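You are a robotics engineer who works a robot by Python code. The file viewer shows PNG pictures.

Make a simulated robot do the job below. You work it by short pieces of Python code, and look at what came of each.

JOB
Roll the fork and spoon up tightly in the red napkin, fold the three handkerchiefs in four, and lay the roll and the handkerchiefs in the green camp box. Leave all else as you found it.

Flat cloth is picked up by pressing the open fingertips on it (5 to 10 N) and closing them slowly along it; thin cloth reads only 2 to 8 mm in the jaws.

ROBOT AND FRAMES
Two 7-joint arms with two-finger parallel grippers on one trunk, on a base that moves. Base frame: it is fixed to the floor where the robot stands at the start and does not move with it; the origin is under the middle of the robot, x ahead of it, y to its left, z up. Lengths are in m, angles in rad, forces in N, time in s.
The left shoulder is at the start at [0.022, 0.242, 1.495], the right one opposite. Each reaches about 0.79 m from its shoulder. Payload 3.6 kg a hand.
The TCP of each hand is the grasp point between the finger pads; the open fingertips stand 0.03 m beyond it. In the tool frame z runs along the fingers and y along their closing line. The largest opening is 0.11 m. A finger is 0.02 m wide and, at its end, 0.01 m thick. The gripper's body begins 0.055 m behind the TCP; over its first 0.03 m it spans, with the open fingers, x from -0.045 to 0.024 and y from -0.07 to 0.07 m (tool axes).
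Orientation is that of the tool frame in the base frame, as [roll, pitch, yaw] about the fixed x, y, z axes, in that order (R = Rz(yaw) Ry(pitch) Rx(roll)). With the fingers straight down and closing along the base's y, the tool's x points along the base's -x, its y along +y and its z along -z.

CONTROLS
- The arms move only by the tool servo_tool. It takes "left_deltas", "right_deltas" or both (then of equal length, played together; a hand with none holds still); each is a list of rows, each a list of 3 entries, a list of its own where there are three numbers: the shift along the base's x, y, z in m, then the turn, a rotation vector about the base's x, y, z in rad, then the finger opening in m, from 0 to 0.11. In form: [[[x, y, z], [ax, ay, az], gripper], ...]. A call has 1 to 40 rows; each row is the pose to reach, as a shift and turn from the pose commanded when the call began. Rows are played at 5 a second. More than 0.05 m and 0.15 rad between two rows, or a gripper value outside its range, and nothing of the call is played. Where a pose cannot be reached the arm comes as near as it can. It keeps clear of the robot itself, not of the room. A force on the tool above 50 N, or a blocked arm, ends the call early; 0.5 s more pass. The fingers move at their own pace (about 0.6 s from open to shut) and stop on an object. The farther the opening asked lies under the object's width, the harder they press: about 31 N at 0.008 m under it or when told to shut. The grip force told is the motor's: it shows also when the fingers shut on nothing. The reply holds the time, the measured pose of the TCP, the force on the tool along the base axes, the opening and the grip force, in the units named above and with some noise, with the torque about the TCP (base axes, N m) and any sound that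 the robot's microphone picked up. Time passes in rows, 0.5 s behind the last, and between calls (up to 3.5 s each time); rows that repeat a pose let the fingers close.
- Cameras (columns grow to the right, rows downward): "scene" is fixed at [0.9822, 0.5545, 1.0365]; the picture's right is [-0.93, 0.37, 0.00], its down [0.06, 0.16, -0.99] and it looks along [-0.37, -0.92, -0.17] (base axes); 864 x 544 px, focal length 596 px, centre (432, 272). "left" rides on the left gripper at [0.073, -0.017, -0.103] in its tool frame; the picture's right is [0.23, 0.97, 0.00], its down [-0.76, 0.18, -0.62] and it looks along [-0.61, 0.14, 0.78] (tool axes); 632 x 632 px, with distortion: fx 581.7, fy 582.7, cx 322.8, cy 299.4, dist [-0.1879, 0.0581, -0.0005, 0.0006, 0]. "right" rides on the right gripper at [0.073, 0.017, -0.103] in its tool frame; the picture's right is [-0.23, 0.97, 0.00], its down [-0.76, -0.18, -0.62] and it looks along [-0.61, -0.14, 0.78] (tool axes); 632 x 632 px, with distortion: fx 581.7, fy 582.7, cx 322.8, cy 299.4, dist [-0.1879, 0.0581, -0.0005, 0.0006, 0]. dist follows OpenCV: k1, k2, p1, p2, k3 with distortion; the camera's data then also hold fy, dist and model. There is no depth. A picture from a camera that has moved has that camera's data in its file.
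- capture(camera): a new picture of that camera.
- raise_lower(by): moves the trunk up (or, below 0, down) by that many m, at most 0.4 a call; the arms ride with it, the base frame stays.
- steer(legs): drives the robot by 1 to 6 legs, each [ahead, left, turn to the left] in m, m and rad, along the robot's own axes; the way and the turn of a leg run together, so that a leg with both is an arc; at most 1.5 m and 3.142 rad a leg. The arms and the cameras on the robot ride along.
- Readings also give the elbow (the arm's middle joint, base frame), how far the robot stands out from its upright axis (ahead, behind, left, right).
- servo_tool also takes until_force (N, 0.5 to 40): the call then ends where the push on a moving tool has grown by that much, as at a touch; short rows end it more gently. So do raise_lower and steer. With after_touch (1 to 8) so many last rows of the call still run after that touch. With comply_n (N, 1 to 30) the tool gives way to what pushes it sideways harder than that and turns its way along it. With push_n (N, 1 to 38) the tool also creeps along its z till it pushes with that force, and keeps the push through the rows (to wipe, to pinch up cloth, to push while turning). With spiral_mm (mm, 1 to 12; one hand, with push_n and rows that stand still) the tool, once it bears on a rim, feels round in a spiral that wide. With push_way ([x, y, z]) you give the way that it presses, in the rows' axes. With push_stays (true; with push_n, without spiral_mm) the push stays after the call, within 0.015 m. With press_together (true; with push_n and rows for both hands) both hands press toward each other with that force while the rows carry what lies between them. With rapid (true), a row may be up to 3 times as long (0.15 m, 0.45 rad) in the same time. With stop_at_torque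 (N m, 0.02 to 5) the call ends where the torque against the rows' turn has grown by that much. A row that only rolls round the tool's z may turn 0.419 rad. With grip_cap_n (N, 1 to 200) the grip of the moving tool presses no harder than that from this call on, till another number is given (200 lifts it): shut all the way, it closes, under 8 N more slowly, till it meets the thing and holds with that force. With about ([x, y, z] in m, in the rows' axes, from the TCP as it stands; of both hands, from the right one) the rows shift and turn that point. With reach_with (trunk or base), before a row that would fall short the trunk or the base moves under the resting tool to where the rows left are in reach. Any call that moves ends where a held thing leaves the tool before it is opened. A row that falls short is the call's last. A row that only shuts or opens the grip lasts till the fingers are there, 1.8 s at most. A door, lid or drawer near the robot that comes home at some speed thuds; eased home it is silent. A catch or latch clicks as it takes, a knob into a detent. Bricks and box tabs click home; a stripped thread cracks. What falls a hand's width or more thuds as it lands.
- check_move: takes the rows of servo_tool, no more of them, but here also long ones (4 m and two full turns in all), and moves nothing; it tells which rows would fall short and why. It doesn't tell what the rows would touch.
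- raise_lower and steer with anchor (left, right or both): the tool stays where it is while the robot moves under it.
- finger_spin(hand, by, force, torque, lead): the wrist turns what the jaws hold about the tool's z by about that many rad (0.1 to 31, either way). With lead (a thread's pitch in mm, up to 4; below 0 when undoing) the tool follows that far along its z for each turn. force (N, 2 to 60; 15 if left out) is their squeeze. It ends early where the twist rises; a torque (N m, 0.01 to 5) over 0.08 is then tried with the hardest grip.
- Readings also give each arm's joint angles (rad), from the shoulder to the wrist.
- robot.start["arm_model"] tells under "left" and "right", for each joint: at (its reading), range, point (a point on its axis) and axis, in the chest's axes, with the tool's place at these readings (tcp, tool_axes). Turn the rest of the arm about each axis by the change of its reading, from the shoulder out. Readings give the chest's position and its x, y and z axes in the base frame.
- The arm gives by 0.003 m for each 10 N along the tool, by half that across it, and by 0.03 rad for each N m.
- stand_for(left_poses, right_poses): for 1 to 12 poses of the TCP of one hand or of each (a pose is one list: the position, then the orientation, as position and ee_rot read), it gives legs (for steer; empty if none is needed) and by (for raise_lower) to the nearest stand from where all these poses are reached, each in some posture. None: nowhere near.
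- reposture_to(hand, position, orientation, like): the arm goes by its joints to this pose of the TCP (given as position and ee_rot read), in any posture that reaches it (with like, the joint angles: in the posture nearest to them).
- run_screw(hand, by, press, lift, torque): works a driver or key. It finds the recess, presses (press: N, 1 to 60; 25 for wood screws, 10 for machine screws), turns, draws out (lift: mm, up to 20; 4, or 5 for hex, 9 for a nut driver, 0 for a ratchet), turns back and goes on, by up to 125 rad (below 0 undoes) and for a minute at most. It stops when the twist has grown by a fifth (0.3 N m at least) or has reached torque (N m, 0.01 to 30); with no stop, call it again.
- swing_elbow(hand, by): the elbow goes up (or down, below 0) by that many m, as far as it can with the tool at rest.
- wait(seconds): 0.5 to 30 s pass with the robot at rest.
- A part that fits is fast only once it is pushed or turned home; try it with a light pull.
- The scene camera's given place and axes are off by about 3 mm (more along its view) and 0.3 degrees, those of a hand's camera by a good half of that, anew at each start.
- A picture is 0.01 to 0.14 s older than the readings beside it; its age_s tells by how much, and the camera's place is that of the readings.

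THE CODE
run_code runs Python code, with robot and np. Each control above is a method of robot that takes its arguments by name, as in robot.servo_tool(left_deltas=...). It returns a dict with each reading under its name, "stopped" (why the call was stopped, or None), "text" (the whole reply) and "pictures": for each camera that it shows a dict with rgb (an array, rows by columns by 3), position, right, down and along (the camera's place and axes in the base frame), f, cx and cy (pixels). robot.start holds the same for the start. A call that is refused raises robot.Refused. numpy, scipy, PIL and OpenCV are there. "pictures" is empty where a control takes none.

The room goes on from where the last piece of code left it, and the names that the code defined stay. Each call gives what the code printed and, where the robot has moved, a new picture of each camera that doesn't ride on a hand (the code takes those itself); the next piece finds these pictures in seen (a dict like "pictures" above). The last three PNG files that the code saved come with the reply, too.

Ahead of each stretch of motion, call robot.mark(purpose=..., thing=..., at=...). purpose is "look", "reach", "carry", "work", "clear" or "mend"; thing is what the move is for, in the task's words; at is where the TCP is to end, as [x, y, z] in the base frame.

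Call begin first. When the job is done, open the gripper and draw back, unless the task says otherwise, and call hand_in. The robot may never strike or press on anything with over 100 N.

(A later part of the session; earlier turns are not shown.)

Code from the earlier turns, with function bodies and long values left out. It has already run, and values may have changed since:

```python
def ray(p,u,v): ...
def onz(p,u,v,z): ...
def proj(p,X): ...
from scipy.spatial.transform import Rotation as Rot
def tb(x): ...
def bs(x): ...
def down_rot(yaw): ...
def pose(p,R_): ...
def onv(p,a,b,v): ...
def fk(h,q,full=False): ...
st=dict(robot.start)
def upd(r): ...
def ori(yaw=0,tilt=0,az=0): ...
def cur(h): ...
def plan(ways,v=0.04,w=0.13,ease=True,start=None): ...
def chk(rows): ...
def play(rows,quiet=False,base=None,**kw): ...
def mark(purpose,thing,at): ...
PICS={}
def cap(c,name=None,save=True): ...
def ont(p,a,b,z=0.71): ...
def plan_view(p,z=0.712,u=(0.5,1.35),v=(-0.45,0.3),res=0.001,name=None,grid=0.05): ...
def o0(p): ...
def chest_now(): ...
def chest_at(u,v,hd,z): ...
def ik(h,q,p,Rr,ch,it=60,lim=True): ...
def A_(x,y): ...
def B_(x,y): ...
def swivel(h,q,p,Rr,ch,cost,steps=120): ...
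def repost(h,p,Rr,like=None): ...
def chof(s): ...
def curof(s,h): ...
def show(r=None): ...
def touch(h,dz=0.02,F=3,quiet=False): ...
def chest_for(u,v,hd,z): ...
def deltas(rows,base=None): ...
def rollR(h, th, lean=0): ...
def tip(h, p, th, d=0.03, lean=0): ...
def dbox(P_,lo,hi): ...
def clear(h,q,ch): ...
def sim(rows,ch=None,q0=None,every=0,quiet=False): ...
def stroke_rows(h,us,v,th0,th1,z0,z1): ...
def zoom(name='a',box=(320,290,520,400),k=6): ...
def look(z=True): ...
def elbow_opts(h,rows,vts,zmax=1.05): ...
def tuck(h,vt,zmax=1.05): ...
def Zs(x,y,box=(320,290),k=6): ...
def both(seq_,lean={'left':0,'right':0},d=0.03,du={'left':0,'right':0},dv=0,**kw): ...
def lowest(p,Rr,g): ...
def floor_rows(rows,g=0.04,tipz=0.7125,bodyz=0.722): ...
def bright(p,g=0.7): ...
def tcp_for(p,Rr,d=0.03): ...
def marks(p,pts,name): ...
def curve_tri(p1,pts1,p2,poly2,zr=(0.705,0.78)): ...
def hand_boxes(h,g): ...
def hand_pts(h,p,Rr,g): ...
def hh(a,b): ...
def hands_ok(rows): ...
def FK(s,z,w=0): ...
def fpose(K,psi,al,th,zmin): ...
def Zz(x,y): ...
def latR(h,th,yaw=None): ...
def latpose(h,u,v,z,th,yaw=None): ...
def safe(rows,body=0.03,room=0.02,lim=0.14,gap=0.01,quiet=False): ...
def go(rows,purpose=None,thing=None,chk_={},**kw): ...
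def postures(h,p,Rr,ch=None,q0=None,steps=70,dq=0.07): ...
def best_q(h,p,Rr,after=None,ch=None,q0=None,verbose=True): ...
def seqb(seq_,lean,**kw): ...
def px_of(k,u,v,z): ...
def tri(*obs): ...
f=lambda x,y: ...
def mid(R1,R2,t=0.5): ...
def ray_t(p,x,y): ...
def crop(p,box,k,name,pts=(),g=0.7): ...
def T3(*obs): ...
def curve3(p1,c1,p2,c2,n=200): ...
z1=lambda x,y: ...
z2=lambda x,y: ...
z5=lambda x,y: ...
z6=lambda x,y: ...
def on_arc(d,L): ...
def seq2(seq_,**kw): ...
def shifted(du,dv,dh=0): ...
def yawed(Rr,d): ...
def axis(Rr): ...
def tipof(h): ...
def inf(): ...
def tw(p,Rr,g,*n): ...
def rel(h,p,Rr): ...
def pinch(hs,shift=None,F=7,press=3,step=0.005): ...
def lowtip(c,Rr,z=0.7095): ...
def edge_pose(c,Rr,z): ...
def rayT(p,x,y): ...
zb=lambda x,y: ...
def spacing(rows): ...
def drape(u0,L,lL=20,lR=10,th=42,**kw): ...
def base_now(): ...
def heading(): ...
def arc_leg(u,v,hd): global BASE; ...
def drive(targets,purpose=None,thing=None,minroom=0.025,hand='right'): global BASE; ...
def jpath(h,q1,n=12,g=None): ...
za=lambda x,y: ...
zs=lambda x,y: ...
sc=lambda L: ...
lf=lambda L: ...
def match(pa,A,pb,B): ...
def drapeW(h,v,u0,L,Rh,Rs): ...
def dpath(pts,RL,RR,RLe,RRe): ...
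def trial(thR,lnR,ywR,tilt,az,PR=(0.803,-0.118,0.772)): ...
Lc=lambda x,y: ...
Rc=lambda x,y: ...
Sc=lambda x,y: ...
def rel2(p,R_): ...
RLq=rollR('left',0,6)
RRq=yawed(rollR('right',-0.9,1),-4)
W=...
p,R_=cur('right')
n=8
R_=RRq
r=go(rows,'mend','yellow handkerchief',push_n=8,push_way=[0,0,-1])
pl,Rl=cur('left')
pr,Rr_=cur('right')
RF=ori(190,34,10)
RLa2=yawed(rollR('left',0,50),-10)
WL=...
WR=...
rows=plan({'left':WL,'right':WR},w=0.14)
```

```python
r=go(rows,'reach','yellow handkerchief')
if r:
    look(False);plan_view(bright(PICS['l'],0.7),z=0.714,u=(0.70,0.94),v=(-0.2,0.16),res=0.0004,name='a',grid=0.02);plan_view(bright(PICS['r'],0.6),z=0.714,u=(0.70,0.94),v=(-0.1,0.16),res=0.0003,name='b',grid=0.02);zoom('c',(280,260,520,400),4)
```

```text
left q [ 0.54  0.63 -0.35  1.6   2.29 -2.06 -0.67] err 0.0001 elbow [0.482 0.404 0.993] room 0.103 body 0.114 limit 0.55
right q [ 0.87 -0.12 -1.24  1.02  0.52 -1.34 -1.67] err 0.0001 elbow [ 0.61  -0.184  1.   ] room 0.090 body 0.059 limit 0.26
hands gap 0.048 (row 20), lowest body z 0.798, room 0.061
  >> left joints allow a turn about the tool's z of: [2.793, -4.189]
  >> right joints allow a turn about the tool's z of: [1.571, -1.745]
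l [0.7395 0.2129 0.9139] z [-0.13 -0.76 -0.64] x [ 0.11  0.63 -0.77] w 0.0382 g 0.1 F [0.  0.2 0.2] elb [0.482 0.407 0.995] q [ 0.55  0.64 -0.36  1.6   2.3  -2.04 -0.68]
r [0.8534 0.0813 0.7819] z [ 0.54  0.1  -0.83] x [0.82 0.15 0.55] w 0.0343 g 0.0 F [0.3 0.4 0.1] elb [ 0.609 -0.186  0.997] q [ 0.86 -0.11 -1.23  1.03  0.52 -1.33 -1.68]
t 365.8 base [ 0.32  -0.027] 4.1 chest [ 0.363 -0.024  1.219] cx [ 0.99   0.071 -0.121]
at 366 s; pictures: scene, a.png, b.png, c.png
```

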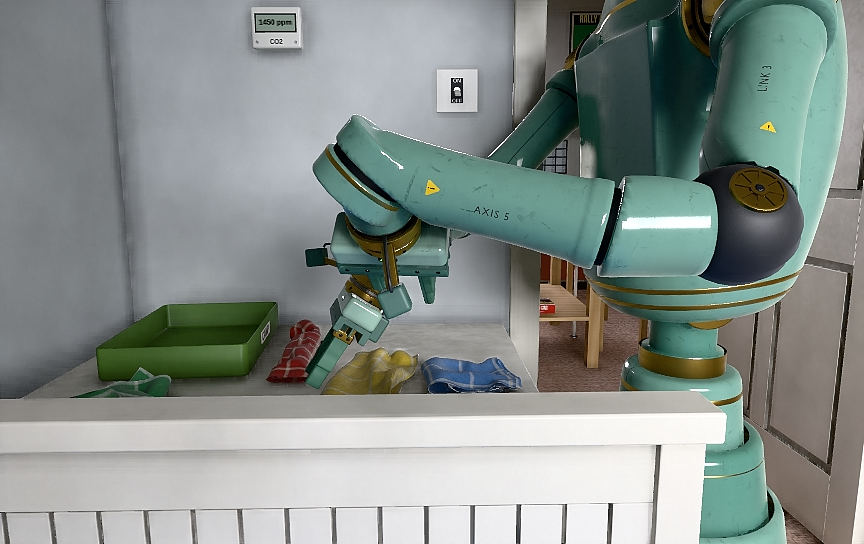

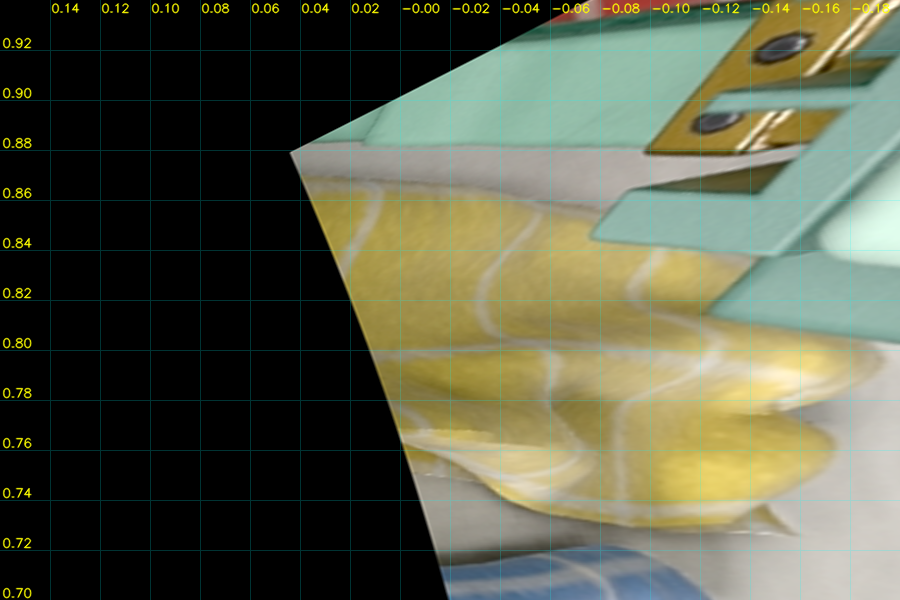

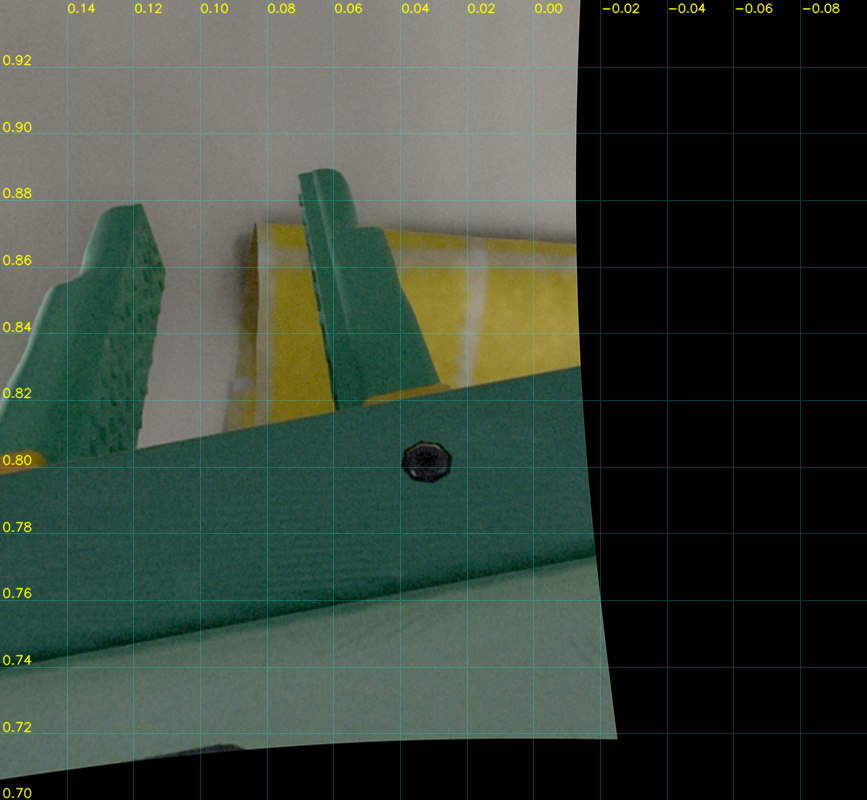

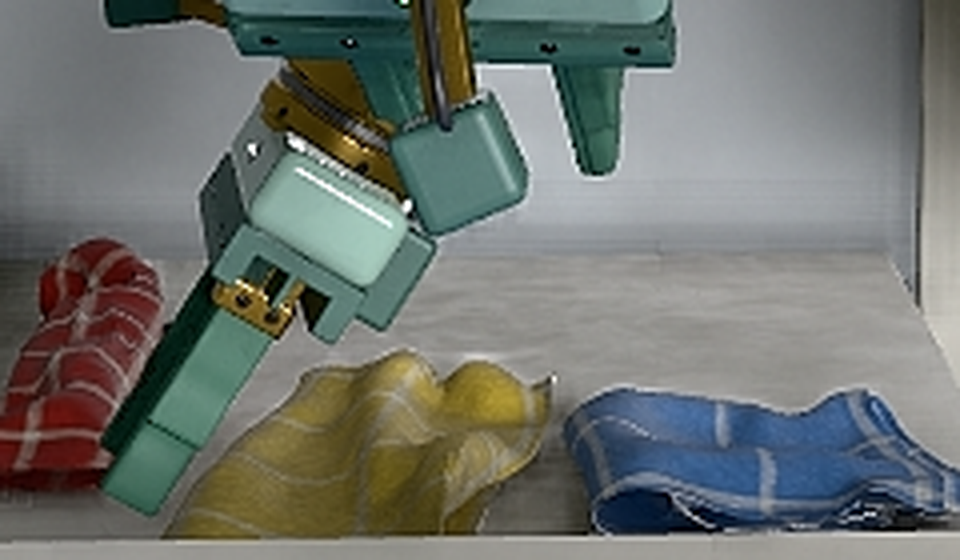

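```python
RF2=Rot.from_rotvec(np.array([np.cos(np.radians(10)),np.sin(np.radians(10)),0])*np.radians(-2.5))*RF
M=RF2.as_matrix();print(M[:,1])
r=go(plan({'right':[(edge_pose((0.857,0.079),RF2,0.7128),RF2,0.034,4)]}),'reach','yellow handkerchief')
if r:
    cap('right','pr')
    r=pinch(['right'],shift={'right':0.011*np.array([0.17,-0.985,0])},F=7,press=2,step=0.0045)
    cap('right','r')
```

```text
[ 0.1734829  -0.98387043  0.04361939]
right q [ 0.85 -0.18 -1.29  0.84  0.44 -1.21 -1.67] err 0.0000 elbow [ 0.601 -0.166  0.997] room 0.090 body 0.066 limit 0.23
hands gap 0.055 (row 0), lowest body z 0.764, room 0.077
  >> right joints allow a turn about the tool's z of: [1.396, -1.571]
l [0.7394 0.2131 0.9139] z [-0.13 -0.76 -0.64] x [ 0.11  0.63 -0.77] w 0.0382 g 0.0 F [-0.1  0.3  0.2] elb [0.482 0.407 0.995] q [ 0.55  0.64 -0.36  1.6   2.3  -2.04 -0.68]
r [0.8482 0.0792 0.7435] z [ 0.56  0.06 -0.82] x [0.81 0.17 0.56] w 0.0343 g 0.1 F [ 0.2  0.4 -0.1] elb [ 0.599 -0.167  0.996] q [ 0.85 -0.18 -1.29  0.85  0.43 -1.22 -1.67]
t 367.1 base [ 0.32  -0.027] 4.1 chest [ 0.362 -0.023  1.219] cx [ 0.99   0.071 -0.121]
  >> right joints allow a turn about the tool's z of: [1.571, -1.745]
l [0.739  0.2131 0.9141] z [-0.13 -0.76 -0.64] x [ 0.11  0.63 -0.77] w 0.0382 g 0.1 F [-0.   0.3  0.2] elb [0.482 0.407 0.995] q [ 0.55  0.64 -0.36  1.6   2.3  -2.04 -0.68]
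r [0.8495 0.0702 0.739 ] z [ 0.56  0.06 -0.82] x [0.81 0.17 0.57] w 0.0019 g 19.8 F [0.4 2.2 8. ] elb [ 0.6   -0.175  0.993] q [ 0.84 -0.15 -1.3   0.87  0.42 -1.2  -1.67]
t 369.0 base [ 0.32  -0.027] 4.1 chest [ 0.362 -0.023  1.218] cx [ 0.99   0.071 -0.12 ]
at 369 s; pictures: scene, pr.png, r.png
```

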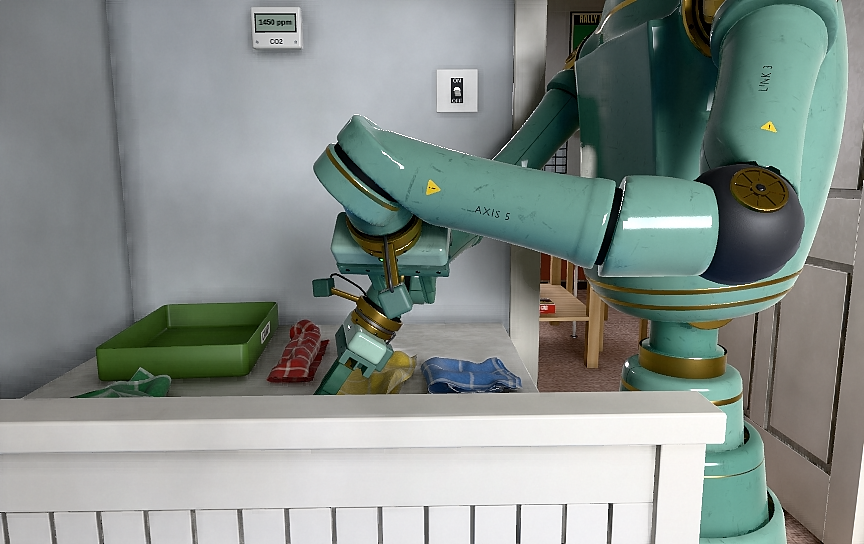

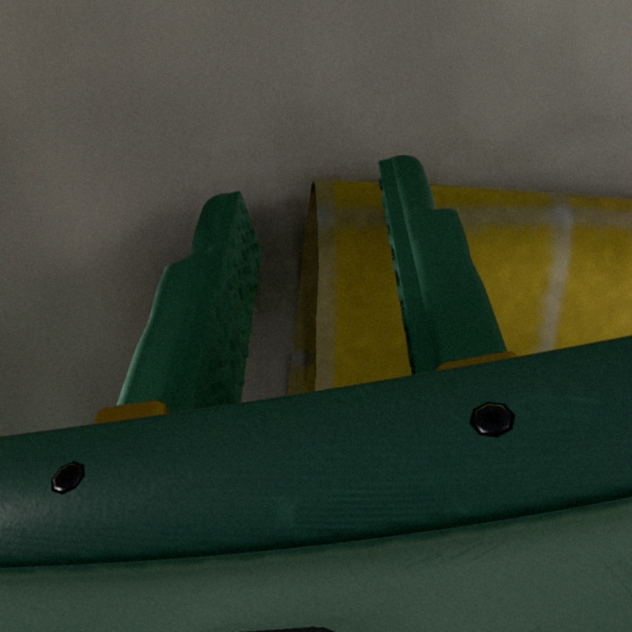

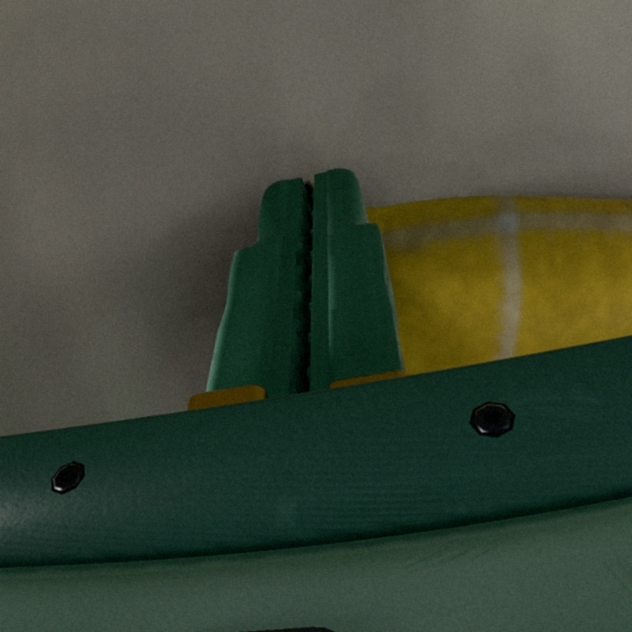

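```python
RG=ori(158,34,42)
pr,Rr_=cur('right')
WR=[(pr+[0,-0.002,0.025],Rr_,0,2),tw((0.86,0.03,0.80),mid(Rr_,RG,0.5),0,4),tw((0.85,-0.005,0.865),RG,0,5)]
rows=plan({'right':WR})
r=go(rows,'work','yellow handkerchief')
if r:
    look(False);zoom('c',(260,220,500,400),4)
```

```text
right q [ 0.69  0.25 -0.8   1.73  0.96 -1.61 -1.33] err 0.0000 elbow [ 0.586 -0.306  0.969] room 0.041 body 0.074 limit 0.28
hands gap 0.065 (row 1), lowest body z 0.771, room 0.087
  >> right joints allow a turn about the tool's z of: [1.92, -2.793]
l [0.7394 0.2131 0.9139] z [-0.13 -0.76 -0.64] x [ 0.11  0.63 -0.77] w 0.0382 g 0.0 F [0.2 0.4 0.2] elb [0.482 0.407 0.995] q [ 0.55  0.64 -0.36  1.6   2.3  -2.04 -0.68]
r [ 0.8375 -0.0188  0.8871] z [ 0.41  0.37 -0.83] x [ 0.87 -0.43  0.24] w 0.0017 g 19.1 F [-0.1  0.4 -0.3] elb [ 0.586 -0.308  0.969] q [ 0.69  0.26 -0.81  1.73  0.96 -1.61 -1.32]
t 371.7 base [ 0.32  -0.027] 4.1 chest [ 0.363 -0.023  1.219] cx [ 0.99   0.071 -0.121]
at 372 s; pictures: scene, l.png, r.png, c.png
```

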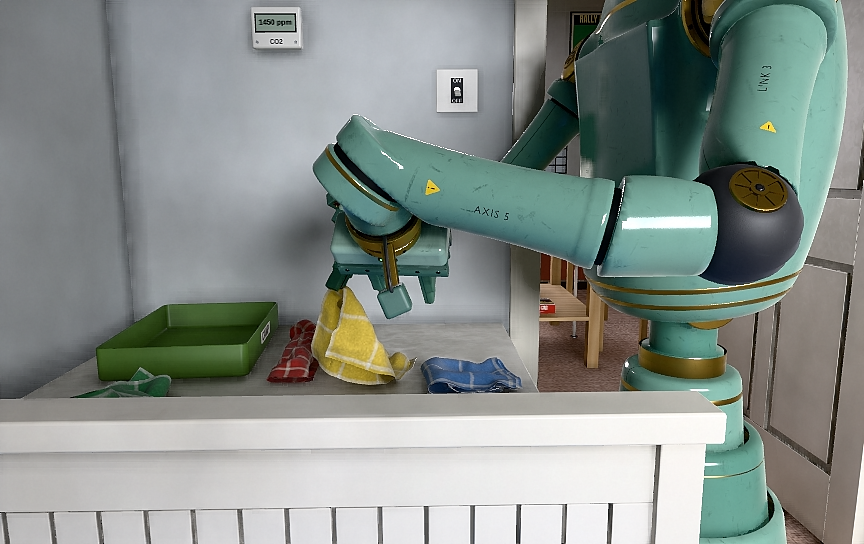

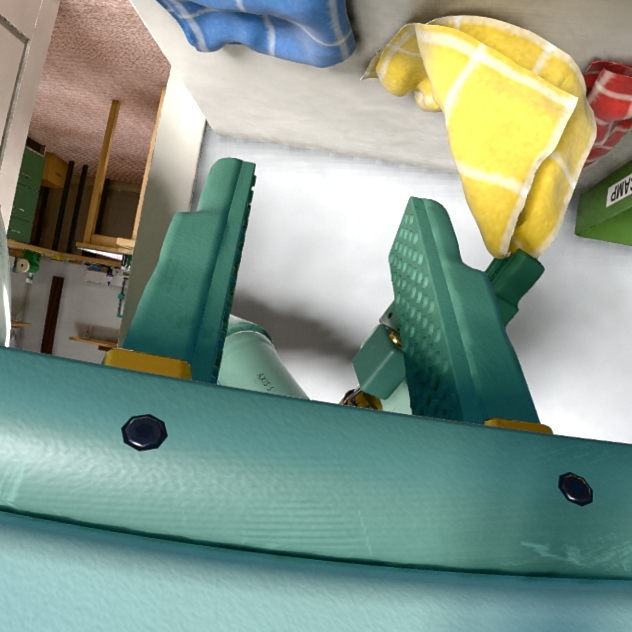

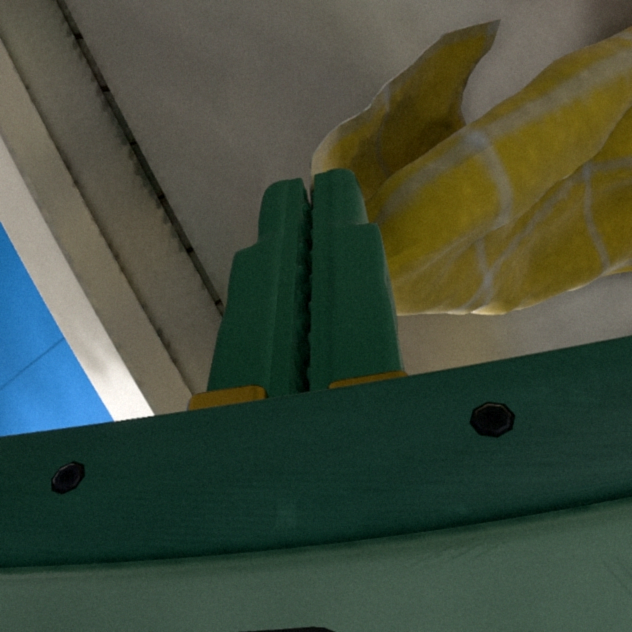

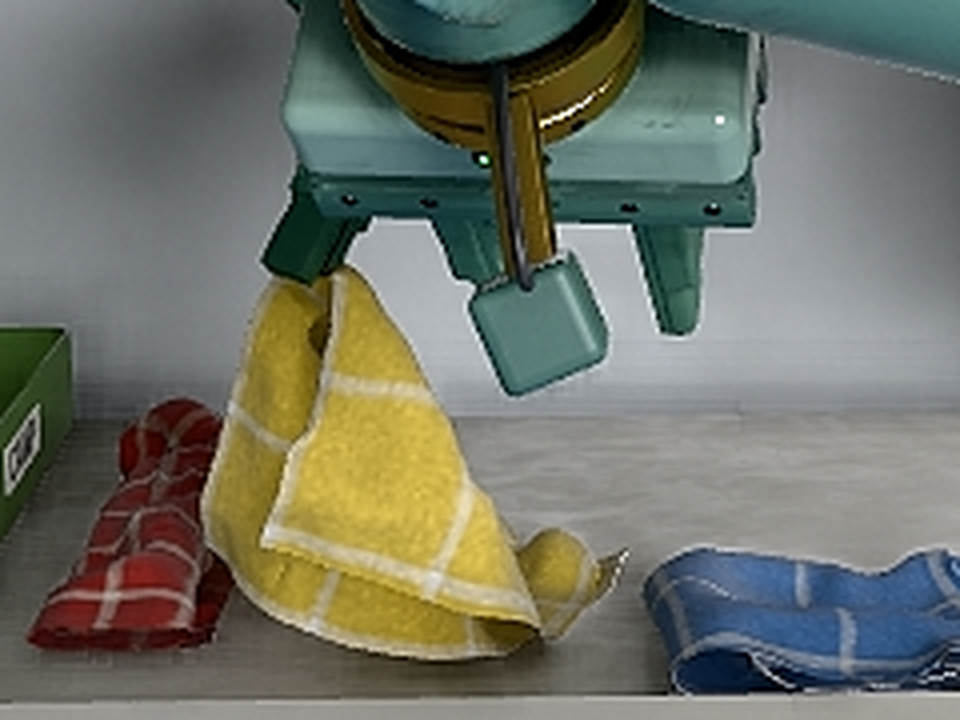

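```python
for RG2 in (ori(158,34,30),ori(155,28,35),ori(150,30,25)):
    rows=plan({'right':[tw((0.82,0.025,0.875),mid(cur('right')[1],RG2,0.4),0,3),tw((0.775,0.035,0.888),RG2,0,4)]});safe(rows)
```

```text
right q [ 0.61  0.13 -0.94  1.94  0.82 -1.96 -1.01] err 0.0000 elbow [ 0.563 -0.267  0.949] room 0.048 body 0.103 limit 0.53
hands gap 0.125 (row 5), lowest body z 0.895, room 0.203
right q [ 0.65  0.09 -0.89  1.89  0.99 -2.07 -0.92] err 0.0000 elbow [ 0.574 -0.257  0.956] room 0.050 body 0.101 limit 0.50
hands gap 0.126 (row 5), lowest body z 0.896, room 0.204
right q [ 0.61  0.05 -0.9   1.9   0.87 -2.12 -0.84] err 0.0000 elbow [ 0.562 -0.244  0.949] room 0.050 body 0.090 limit 0.45
hands gap 0.121 (row 5), lowest body z 0.896, room 0.203
at 372 s; pictures: none, as the robot has not moved
```

```python
RG2=ori(158,32,30)
rows=plan({'right':[tw((0.825,0.028,0.875),mid(cur('right')[1],RG2,0.4),0,4),tw((0.775,0.036,0.888),RG2,0,5)]})
r=go(rows,'work','yellow handkerchief')
if r:
    look(False);zoom('c',(260,220,500,400),4)
```

```text
right q [ 0.63  0.11 -0.93  1.92  0.87 -2.01 -0.99] err 0.0000 elbow [ 0.567 -0.261  0.952] room 0.049 body 0.101 limit 0.51
hands gap 0.122 (row 6), lowest body z 0.894, room 0.202
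  >> right joints allow a turn about the tool's z of: [1.047, -3.142]
l [0.7395 0.2129 0.9139] z [-0.13 -0.76 -0.64] x [ 0.11  0.63 -0.77] w 0.0382 g 0.0 F [0.1 0.3 0.5] elb [0.482 0.407 0.995] q [ 0.55  0.64 -0.36  1.6   2.3  -2.04 -0.68]
r [0.7616 0.0283 0.9132] z [ 0.46  0.27 -0.85] x [ 0.85 -0.42  0.33] w 0.0017 g 19.4 F [ 0.1  0.4 -0.3] elb [ 0.569 -0.263  0.953] q [ 0.64  0.11 -0.94  1.92  0.87 -2.   -0.99]
t 374.7 base [ 0.32  -0.027] 4.1 chest [ 0.363 -0.024  1.219] cx [ 0.99   0.071 -0.121]
at 375 s; pictures: scene, l.png, r.png, c.png
```

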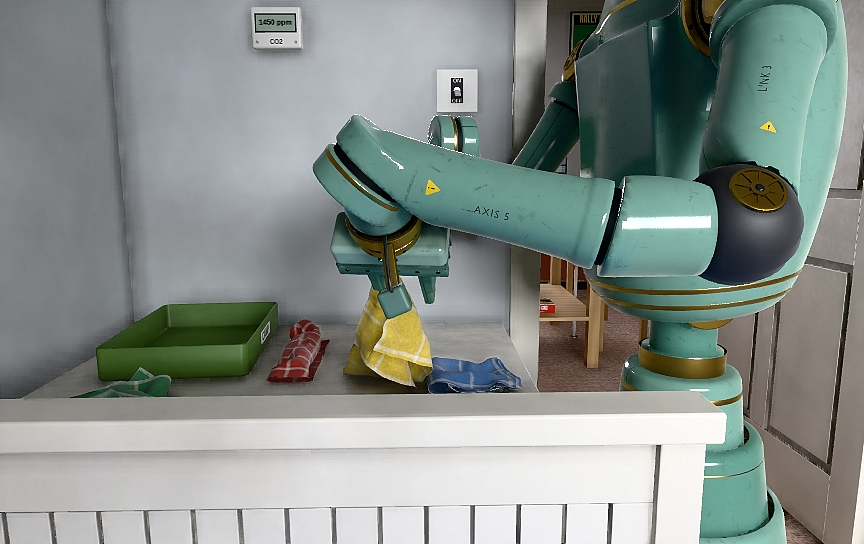

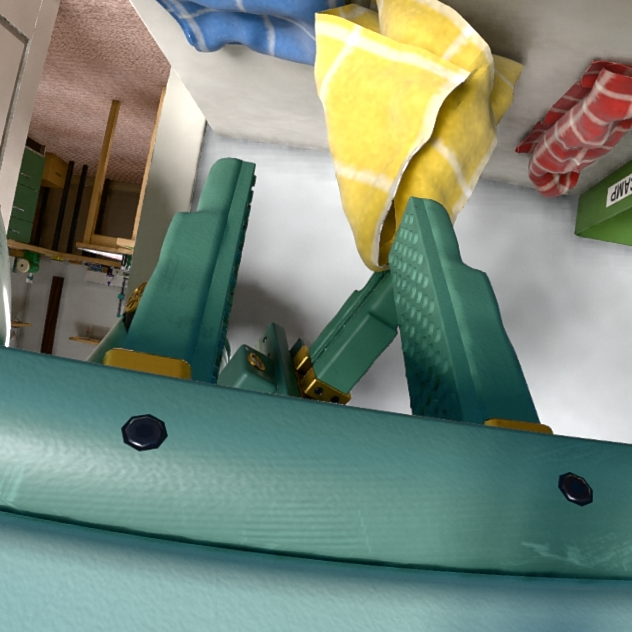

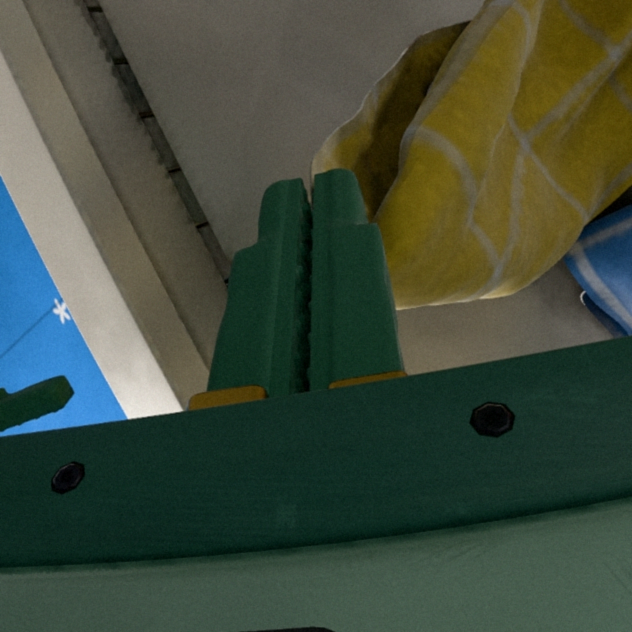

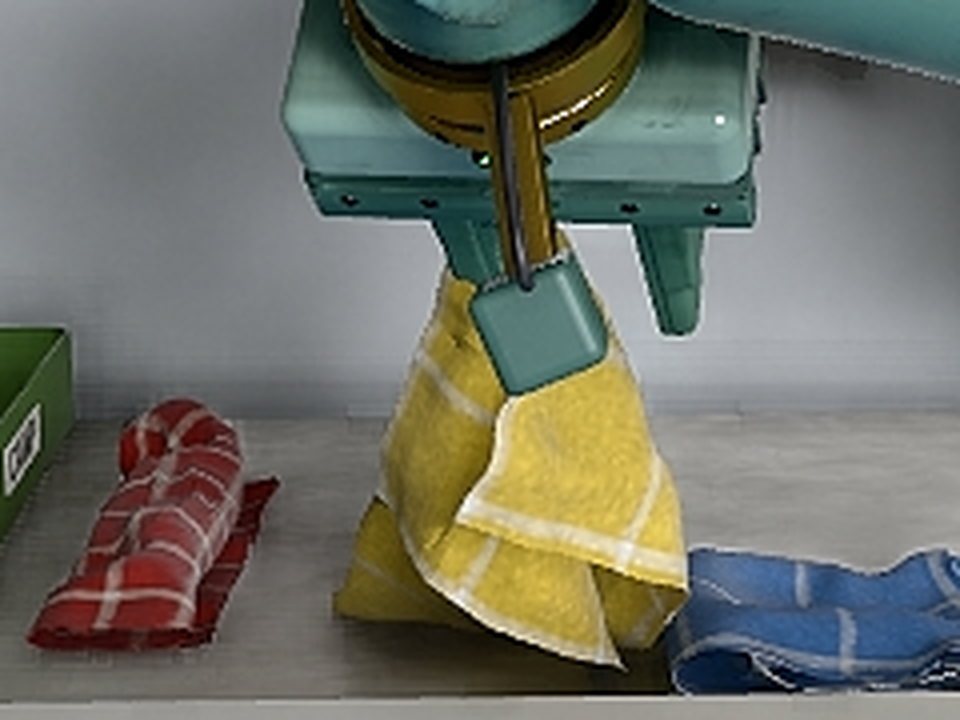

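```python
PICS['y20l']=PICS['l'];PICS['y20r']=PICS['r'];PICS['y20s']=PICS['sz']
crop('y20l',(290,0,550,290),3.6,'a',g=1.3);crop('y20s',(335,280,445,395),8.5,'b',g=1.1);crop('y20r',(290,0,632,340),2.8,'c',g=0.6);
```

```text
at 375 s; pictures: a.png, b.png, c.png
```

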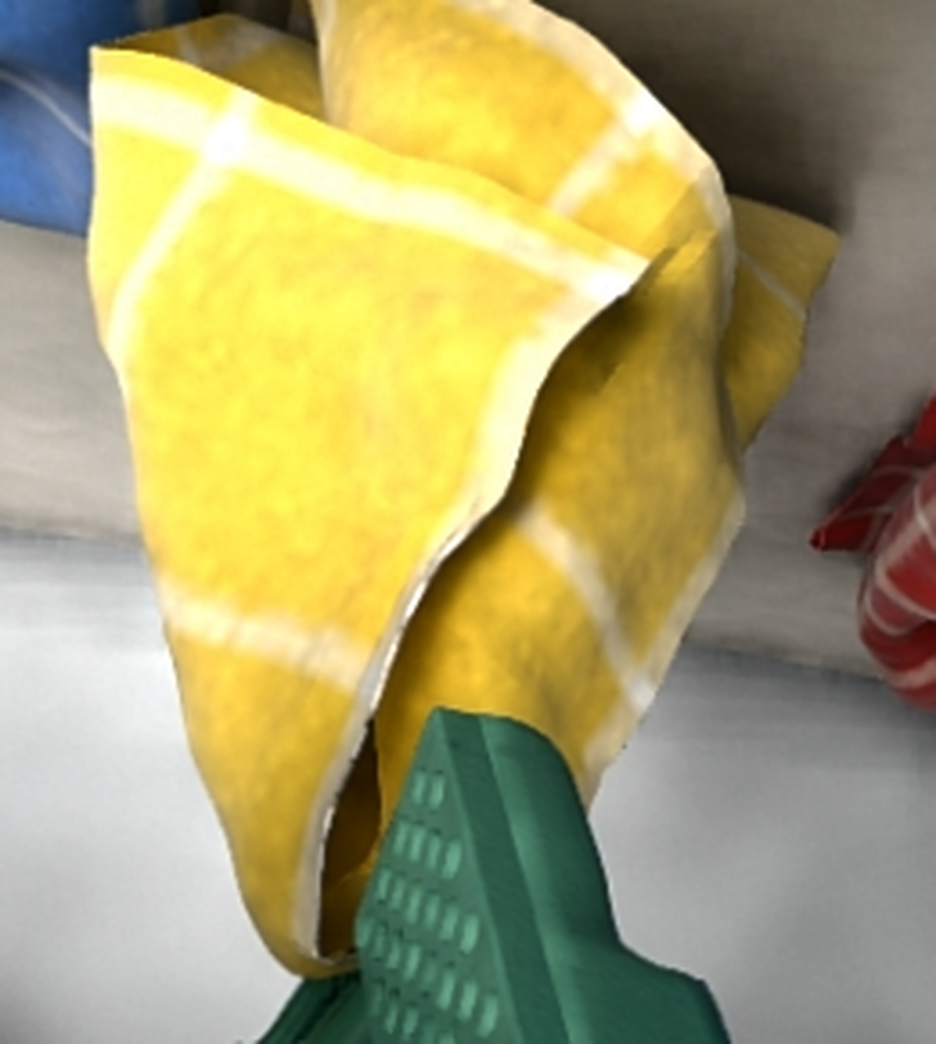

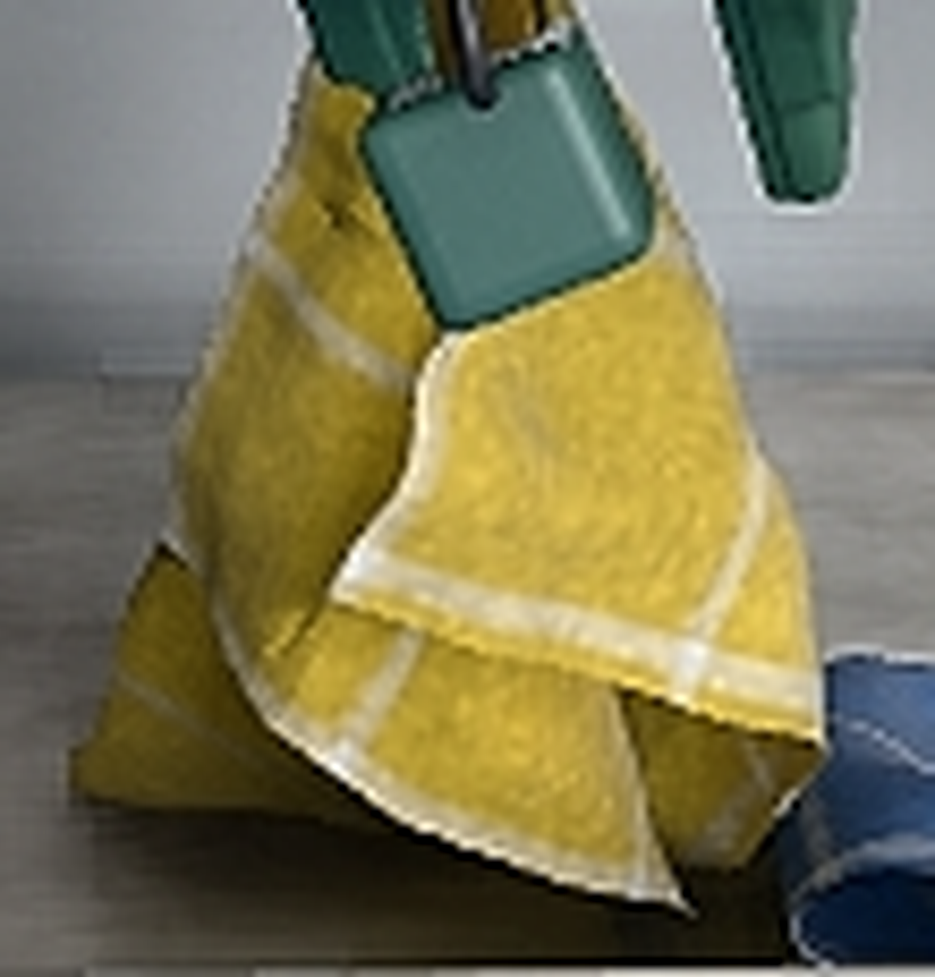

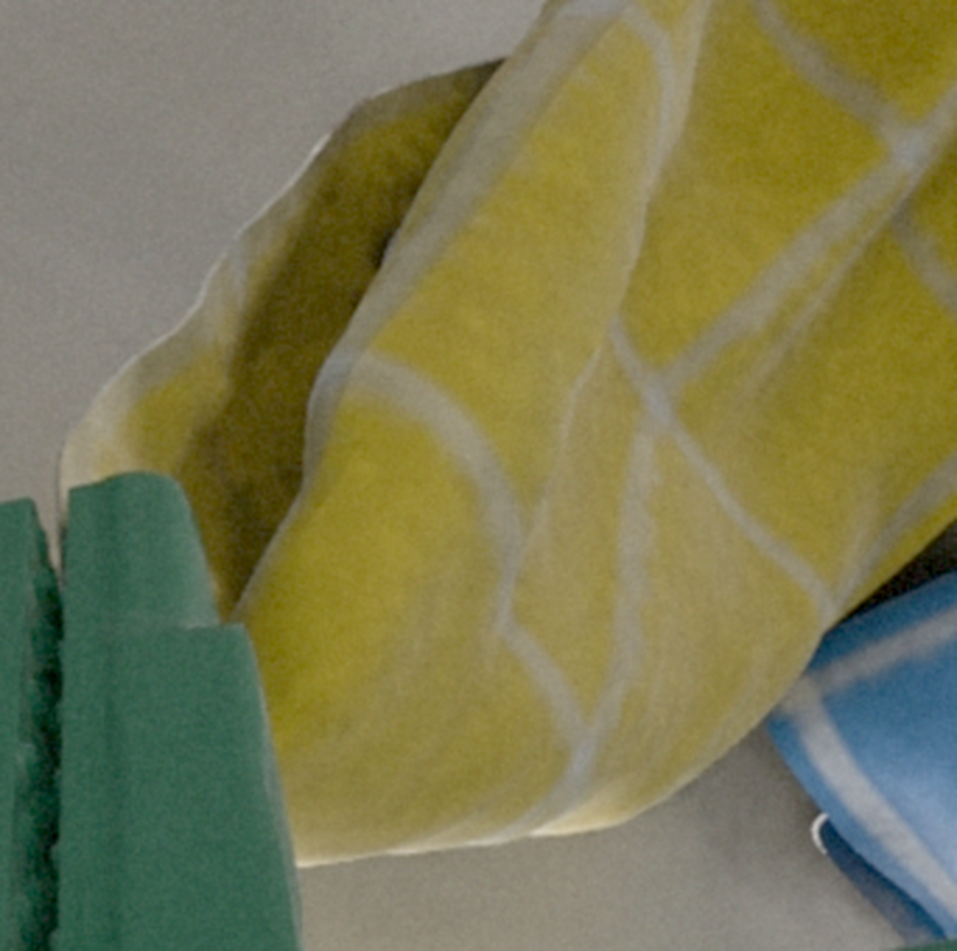

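```python
Lc=lambda x,y:('y20l',290+x/3.6-.5,y/3.6-.5);Sc=lambda x,y:('y20s',335+x/8.5-.5,280+y/8.5-.5);Rc=lambda x,y:('y20r',290+x/2.8-.5,y/2.8-.5)
P={}
for nm,a_,b_ in[('flap corner',Lc(652,262),Sc(330,596)),('flap near stripe',Lc(228,140),Sc(690,660)),('flap U',Lc(92,48),Sc(826,745)),('band stripe1',Lc(645,700),Sc(262,245)),('band stripe1 in',Lc(530,512),Sc(400,380)),('band stripe2',Lc(645,112),Sc(345,755)),('band kink',Lc(715,200),Sc(268,715)),('band kink2',Lc(742,490),Sc(175,470)),('far corner',Lc(838,240),Sc(72,770)),('far stripe',Lc(805,308),Sc(120,682))]:
    P[nm]=T3(a_,b_);print(nm,P[nm])
print('band corner ray',[onv(PICS['y20s'],*Sc(694,914)[1:],v) for v in(0.0,0.03,0.06,0.09)])
print('stripe1 R',T3(Lc(645,700),Rc(335,372)),'stripe2 R',T3(Lc(645,112),Rc(590,5)))
```

```text
flap corner (array([0.7865, 0.0837, 0.7972]), [0.0011, 0.0011])
flap near stripe (array([0.7286, 0.0563, 0.7771]), [0.0017, 0.0017])
flap U (array([0.7043, 0.0275, 0.7512]), [0.0033, 0.0033])
band stripe1 (array([ 0.8095, -0.0188,  0.8294]), [0.0026, 0.0026])
band stripe1 in (array([0.7669, 0.1766, 0.8614]), [0.0061, 0.0061])
band stripe2 (array([0.7896, 0.0307, 0.7496]), [0.0024, 0.0024])
band kink (array([0.798 , 0.0642, 0.7739]), [0.0036, 0.0036])
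band kink2 (array([0.8168, 0.0216, 0.8012]), [0.0023, 0.0023])
far corner (array([ 0.8411, -0.0293,  0.7298]), [0.003, 0.003])
far stripe (array([ 0.8477, -0.1024,  0.7169]), [0.006, 0.006])
band corner ray [array([0.73 , 0.   , 0.712]), array([0.73 , 0.03 , 0.723]), array([0.73 , 0.06 , 0.734]), array([0.73 , 0.09 , 0.745])]
stripe1 R (array([0.7943, 0.0254, 0.8398]), [0.0094, 0.0094]) stripe2 R (array([ 0.8104, -0.0041,  0.7294]), [0.0158, 0.0158])
at 375 s; pictures: none, as the robot has not moved
```

```python
C=np.array([0.7865,0.0837,0.7972])
print(T3(Lc(520,470),Sc(415,470)),T3(Lc(600,305),Sc(365,545)))
for az in(-120,-135,-150):
  for tilt in(45,55):
    R_=ori(az,tilt,az);ax=axis(R_);tp=C+0.018*np.array([-0.86,-0.41,0])+[0,0,0.003]
    rows=plan({'left':[tw(tp-0.06*ax+[0,0,0.01],R_,0.04),tw(tp,R_,0.035)]});print(az,tilt,len(rows['left']));safe(rows)
```

```text
(array([ 0.7888, -0.096 ,  0.7651]), [0.0041, 0.0041]) (array([0.7772, 0.1197, 0.8185]), [0.004, 0.004])
-120 45 5
left q [ 0.78  0.2  -0.58  1.04  1.99 -2.13 -1.02] err 0.0001 elbow [0.57  0.282 0.988] room 0.119 body 0.136 limit 0.59
hands gap 0.053 (row 4), lowest body z 0.813, room 0.020
-120 55 5
left q [ 0.83  0.17 -0.55  0.81  2.13 -2.17 -1.14] err 0.0000 elbow [0.583 0.272 0.998] room 0.088 body 0.134 limit 0.54
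hands gap 0.069 (row 4), lowest body z 0.785, room 0.000
-135 45 7
left q [ 0.93  0.1  -0.66  0.76  2.06 -2.29 -1.19] err 0.0002 elbow [0.606 0.251 1.018] room 0.123 body 0.129 limit 0.41
hands gap 0.045 (row 6), lowest body z 0.813, room 0.024
-135 55 7
left q [ 1.1  -0.08 -0.12  0.19  1.63 -2.37 -1.47] err 0.0165 elbow [0.64  0.211 1.067] room 0.093 body 0.119 limit 0.05
NOT SAFE left (np.float64(0.0165), np.float64(0.093), np.float64(0.119), np.float64(0.05))
hands gap 0.061 (row 6), lowest body z 0.785, room 0.005
-150 45 9
left q [ 1.15 -0.15 -0.25  0.19  1.5  -2.36 -1.61] err 0.0138 elbow [0.646 0.185 1.081] room 0.134 body 0.107 limit 0.02
NOT SAFE left (np.float64(0.0138), np.float64(0.134), np.float64(0.107), np.float64(0.02))
hands gap 0.037 (row 8), lowest body z 0.813, room 0.044
-150 55 9
left q [ 1.06 -0.17  0.22  0.32  1.35 -2.69 -1.39] err 0.0500 elbow [0.634 0.192 1.057] room 0.113 body 0.107 limit 0.07
NOT SAFE left (np.float64(0.05), np.float64(0.113), np.float64(0.107), np.float64(0.07))
hands gap 0.052 (row 8), lowest body z 0.785, room 0.028
at 375 s; pictures: none, as the robot has not moved
```

```python
show()
RLc=ori(-130,44,-130);ax=axis(RLc)
pre=C-0.022*ax+[0,0,0.004]
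Rl=cur('left')[1]
rows=plan({'left':[tw((0.79,0.145,0.86),mid(Rl,RLc,0.6),0.036),tw(pre,RLc,0.034,4)]},v=0.03,w=0.11)
r=go(rows,'reach','yellow handkerchief')
if r:
    cap('left','y21l');cap('scene','y21s',save=False);crop('y21s',(335,280,445,395),8.5,'b',g=1.1)
```

```text
l [0.7395 0.2129 0.9139] z [-0.13 -0.76 -0.64] x [ 0.11  0.63 -0.77] w 0.0382 g 0.0 F [0.1 0.3 0.5] elb [0.482 0.407 0.995] q [ 0.55  0.64 -0.36  1.6   2.3  -2.04 -0.68]
r [0.7616 0.0283 0.9132] z [ 0.46  0.27 -0.85] x [ 0.85 -0.42  0.33] w 0.0017 g 19.4 F [ 0.1  0.4 -0.3] elb [ 0.569 -0.263  0.953] q [ 0.64  0.11 -0.94  1.92  0.87 -2.   -0.99]
t 374.7 base [ 0.32  -0.027] 4.1 chest [ 0.363 -0.024  1.219] cx [ 0.99   0.071 -0.121]
left q [ 0.98  0.13 -0.61  0.73  2.05 -2.29 -1.17] err 0.0001 elbow [0.614 0.259 1.031] room 0.138 body 0.136 limit 0.53
hands gap 0.077 (row 5), lowest body z 0.832, room 0.039
  >> left joints allow a turn about the tool's z of: [1.92, -4.363]
l [0.8093 0.1113 0.8389] z [-0.45 -0.53 -0.72] x [ 0.46  0.55 -0.7 ] w 0.0354 g 0.0 F [0.  0.5 0.5] elb [0.615 0.26  1.032] q [ 0.99  0.13 -0.63  0.72  2.07 -2.28 -1.18]
r [0.7615 0.0274 0.914 ] z [ 0.46  0.27 -0.85] x [ 0.85 -0.42  0.33] w 0.0017 g 18.8 F [-0.   0.3 -0.3] elb [ 0.568 -0.264  0.953] q [ 0.64  0.12 -0.94  1.92  0.87 -2.01 -0.98]
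t 377.2 base [ 0.32  -0.027] 4.1 chest [ 0.363 -0.024  1.219] cx [ 0.99   0.071 -0.121]
at 377 s; pictures: scene, y21l.png, b.png
```

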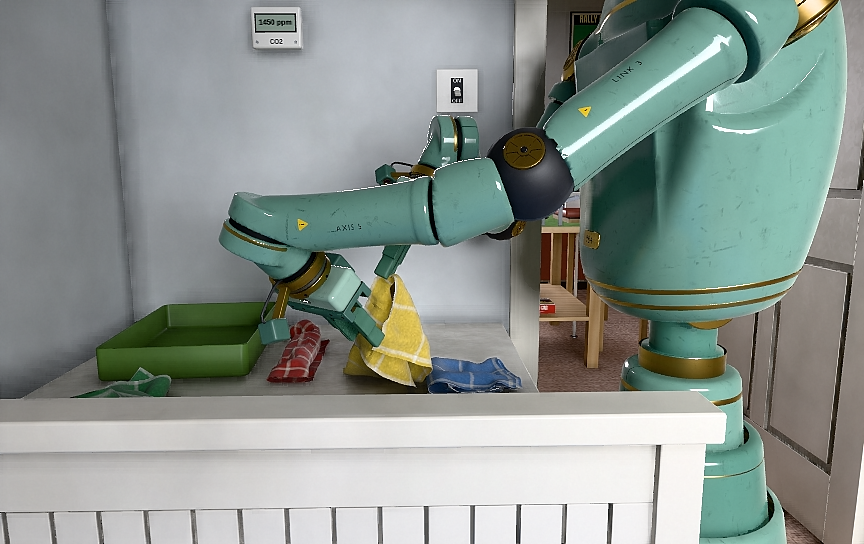

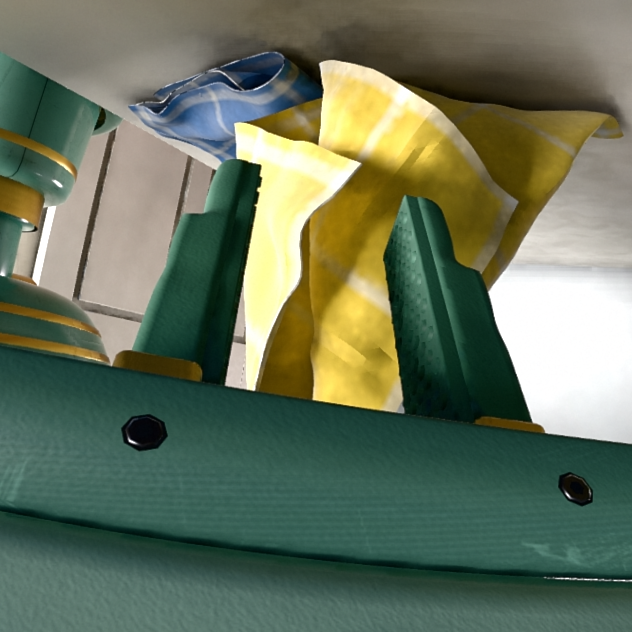

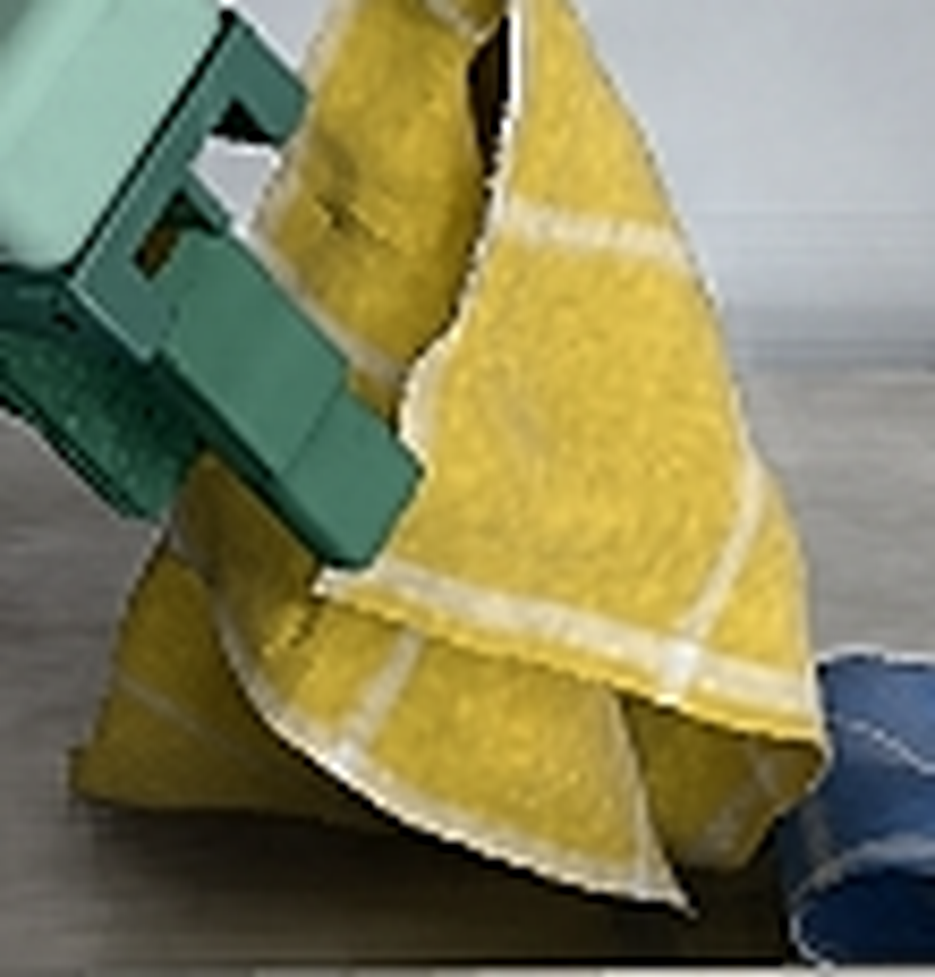

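```python
p,R_=cur('left');M=R_.as_matrix()
for a_,b_ in[((360,163),(335+317/8.5-.5,280+585/8.5-.5)),((303,235),(335+402/8.5-.5,280+420/8.5-.5)),((517,205),(335+205/8.5-.5,280+580/8.5-.5))]:
    X,res=T3(('y21l',*a_),('y21s',*b_));print(X,res,((X-p)@M).round(4))
```

```text
[0.7897 0.0659 0.7924] [0.0017, 0.0017] [-0.0016  0.0144  0.0663]
[0.7776 0.0773 0.8213] [0.002, 0.002] [-0.0211 -0.0022  0.0449]
[ 0.8179 -0.0169  0.7727] [0.0036, 0.0036] [-0.02    0.0895  0.1117]
at 377 s; pictures: none, as the robot has not moved
```

```python
X2,res=T3(('y21l',360,163),Lc(652,262));print(X2,res,((X2-p)@M).round(4))
X3,res=T3(('y21l',360,163),Lc(652,262),('y21s',335+317/8.5-.5,280+585/8.5-.5));print(X3,res,((X3-p)@M).round(4))
```

```text
[0.7879 0.066  0.7907] [0.0013, 0.0013] [-0.0012  0.013   0.0683]
[0.7891 0.0656 0.7913] [0.0016, 0.002, 0.0026] [-0.0012  0.0141  0.0675]
at 377 s; pictures: none, as the robot has not moved
```

```python
tgt=p+M@np.array([-0.013,0.006,0.061])
rows=plan({'left':[(p+M@np.array([-0.006,0.006,0.025]),R_,0.034,2),(tgt,R_,0.032,4)]})
r=go(rows,'reach','yellow handkerchief')
if r:
    cap('left','y22l');cap('scene','y22s',save=False);crop('y22s',(335,280,445,395),8.5,'b',g=1.1)
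```

```text
left q [ 0.87  0.09 -0.65  0.82  1.95 -2.15 -1.19] err 0.0002 elbow [0.594 0.245 1.004] room 0.114 body 0.122 limit 0.49
hands gap 0.030 (row 5), lowest body z 0.798, room 0.025
  >> left joints allow a turn about the tool's z of: [1.745, -4.363]
l [0.7808 0.0676 0.8046] z [-0.45 -0.53 -0.72] x [ 0.47  0.55 -0.69] w 0.0323 g 0.0 F [-0.1  0.5  0.4] elb [0.594 0.246 1.005] q [ 0.87  0.09 -0.65  0.82  1.95 -2.15 -1.19]
r [0.7614 0.0276 0.914 ] z [ 0.46  0.27 -0.85] x [ 0.85 -0.42  0.33] w 0.0017 g 18.6 F [-0.1  0.4 -0.3] elb [ 0.568 -0.264  0.953] q [ 0.64  0.12 -0.94  1.92  0.87 -2.01 -0.98]
t 378.9 base [ 0.32  -0.027] 4.1 chest [ 0.362 -0.024  1.219] cx [ 0.99   0.071 -0.121]
at 379 s; pictures: scene, y22l.png, b.png
```

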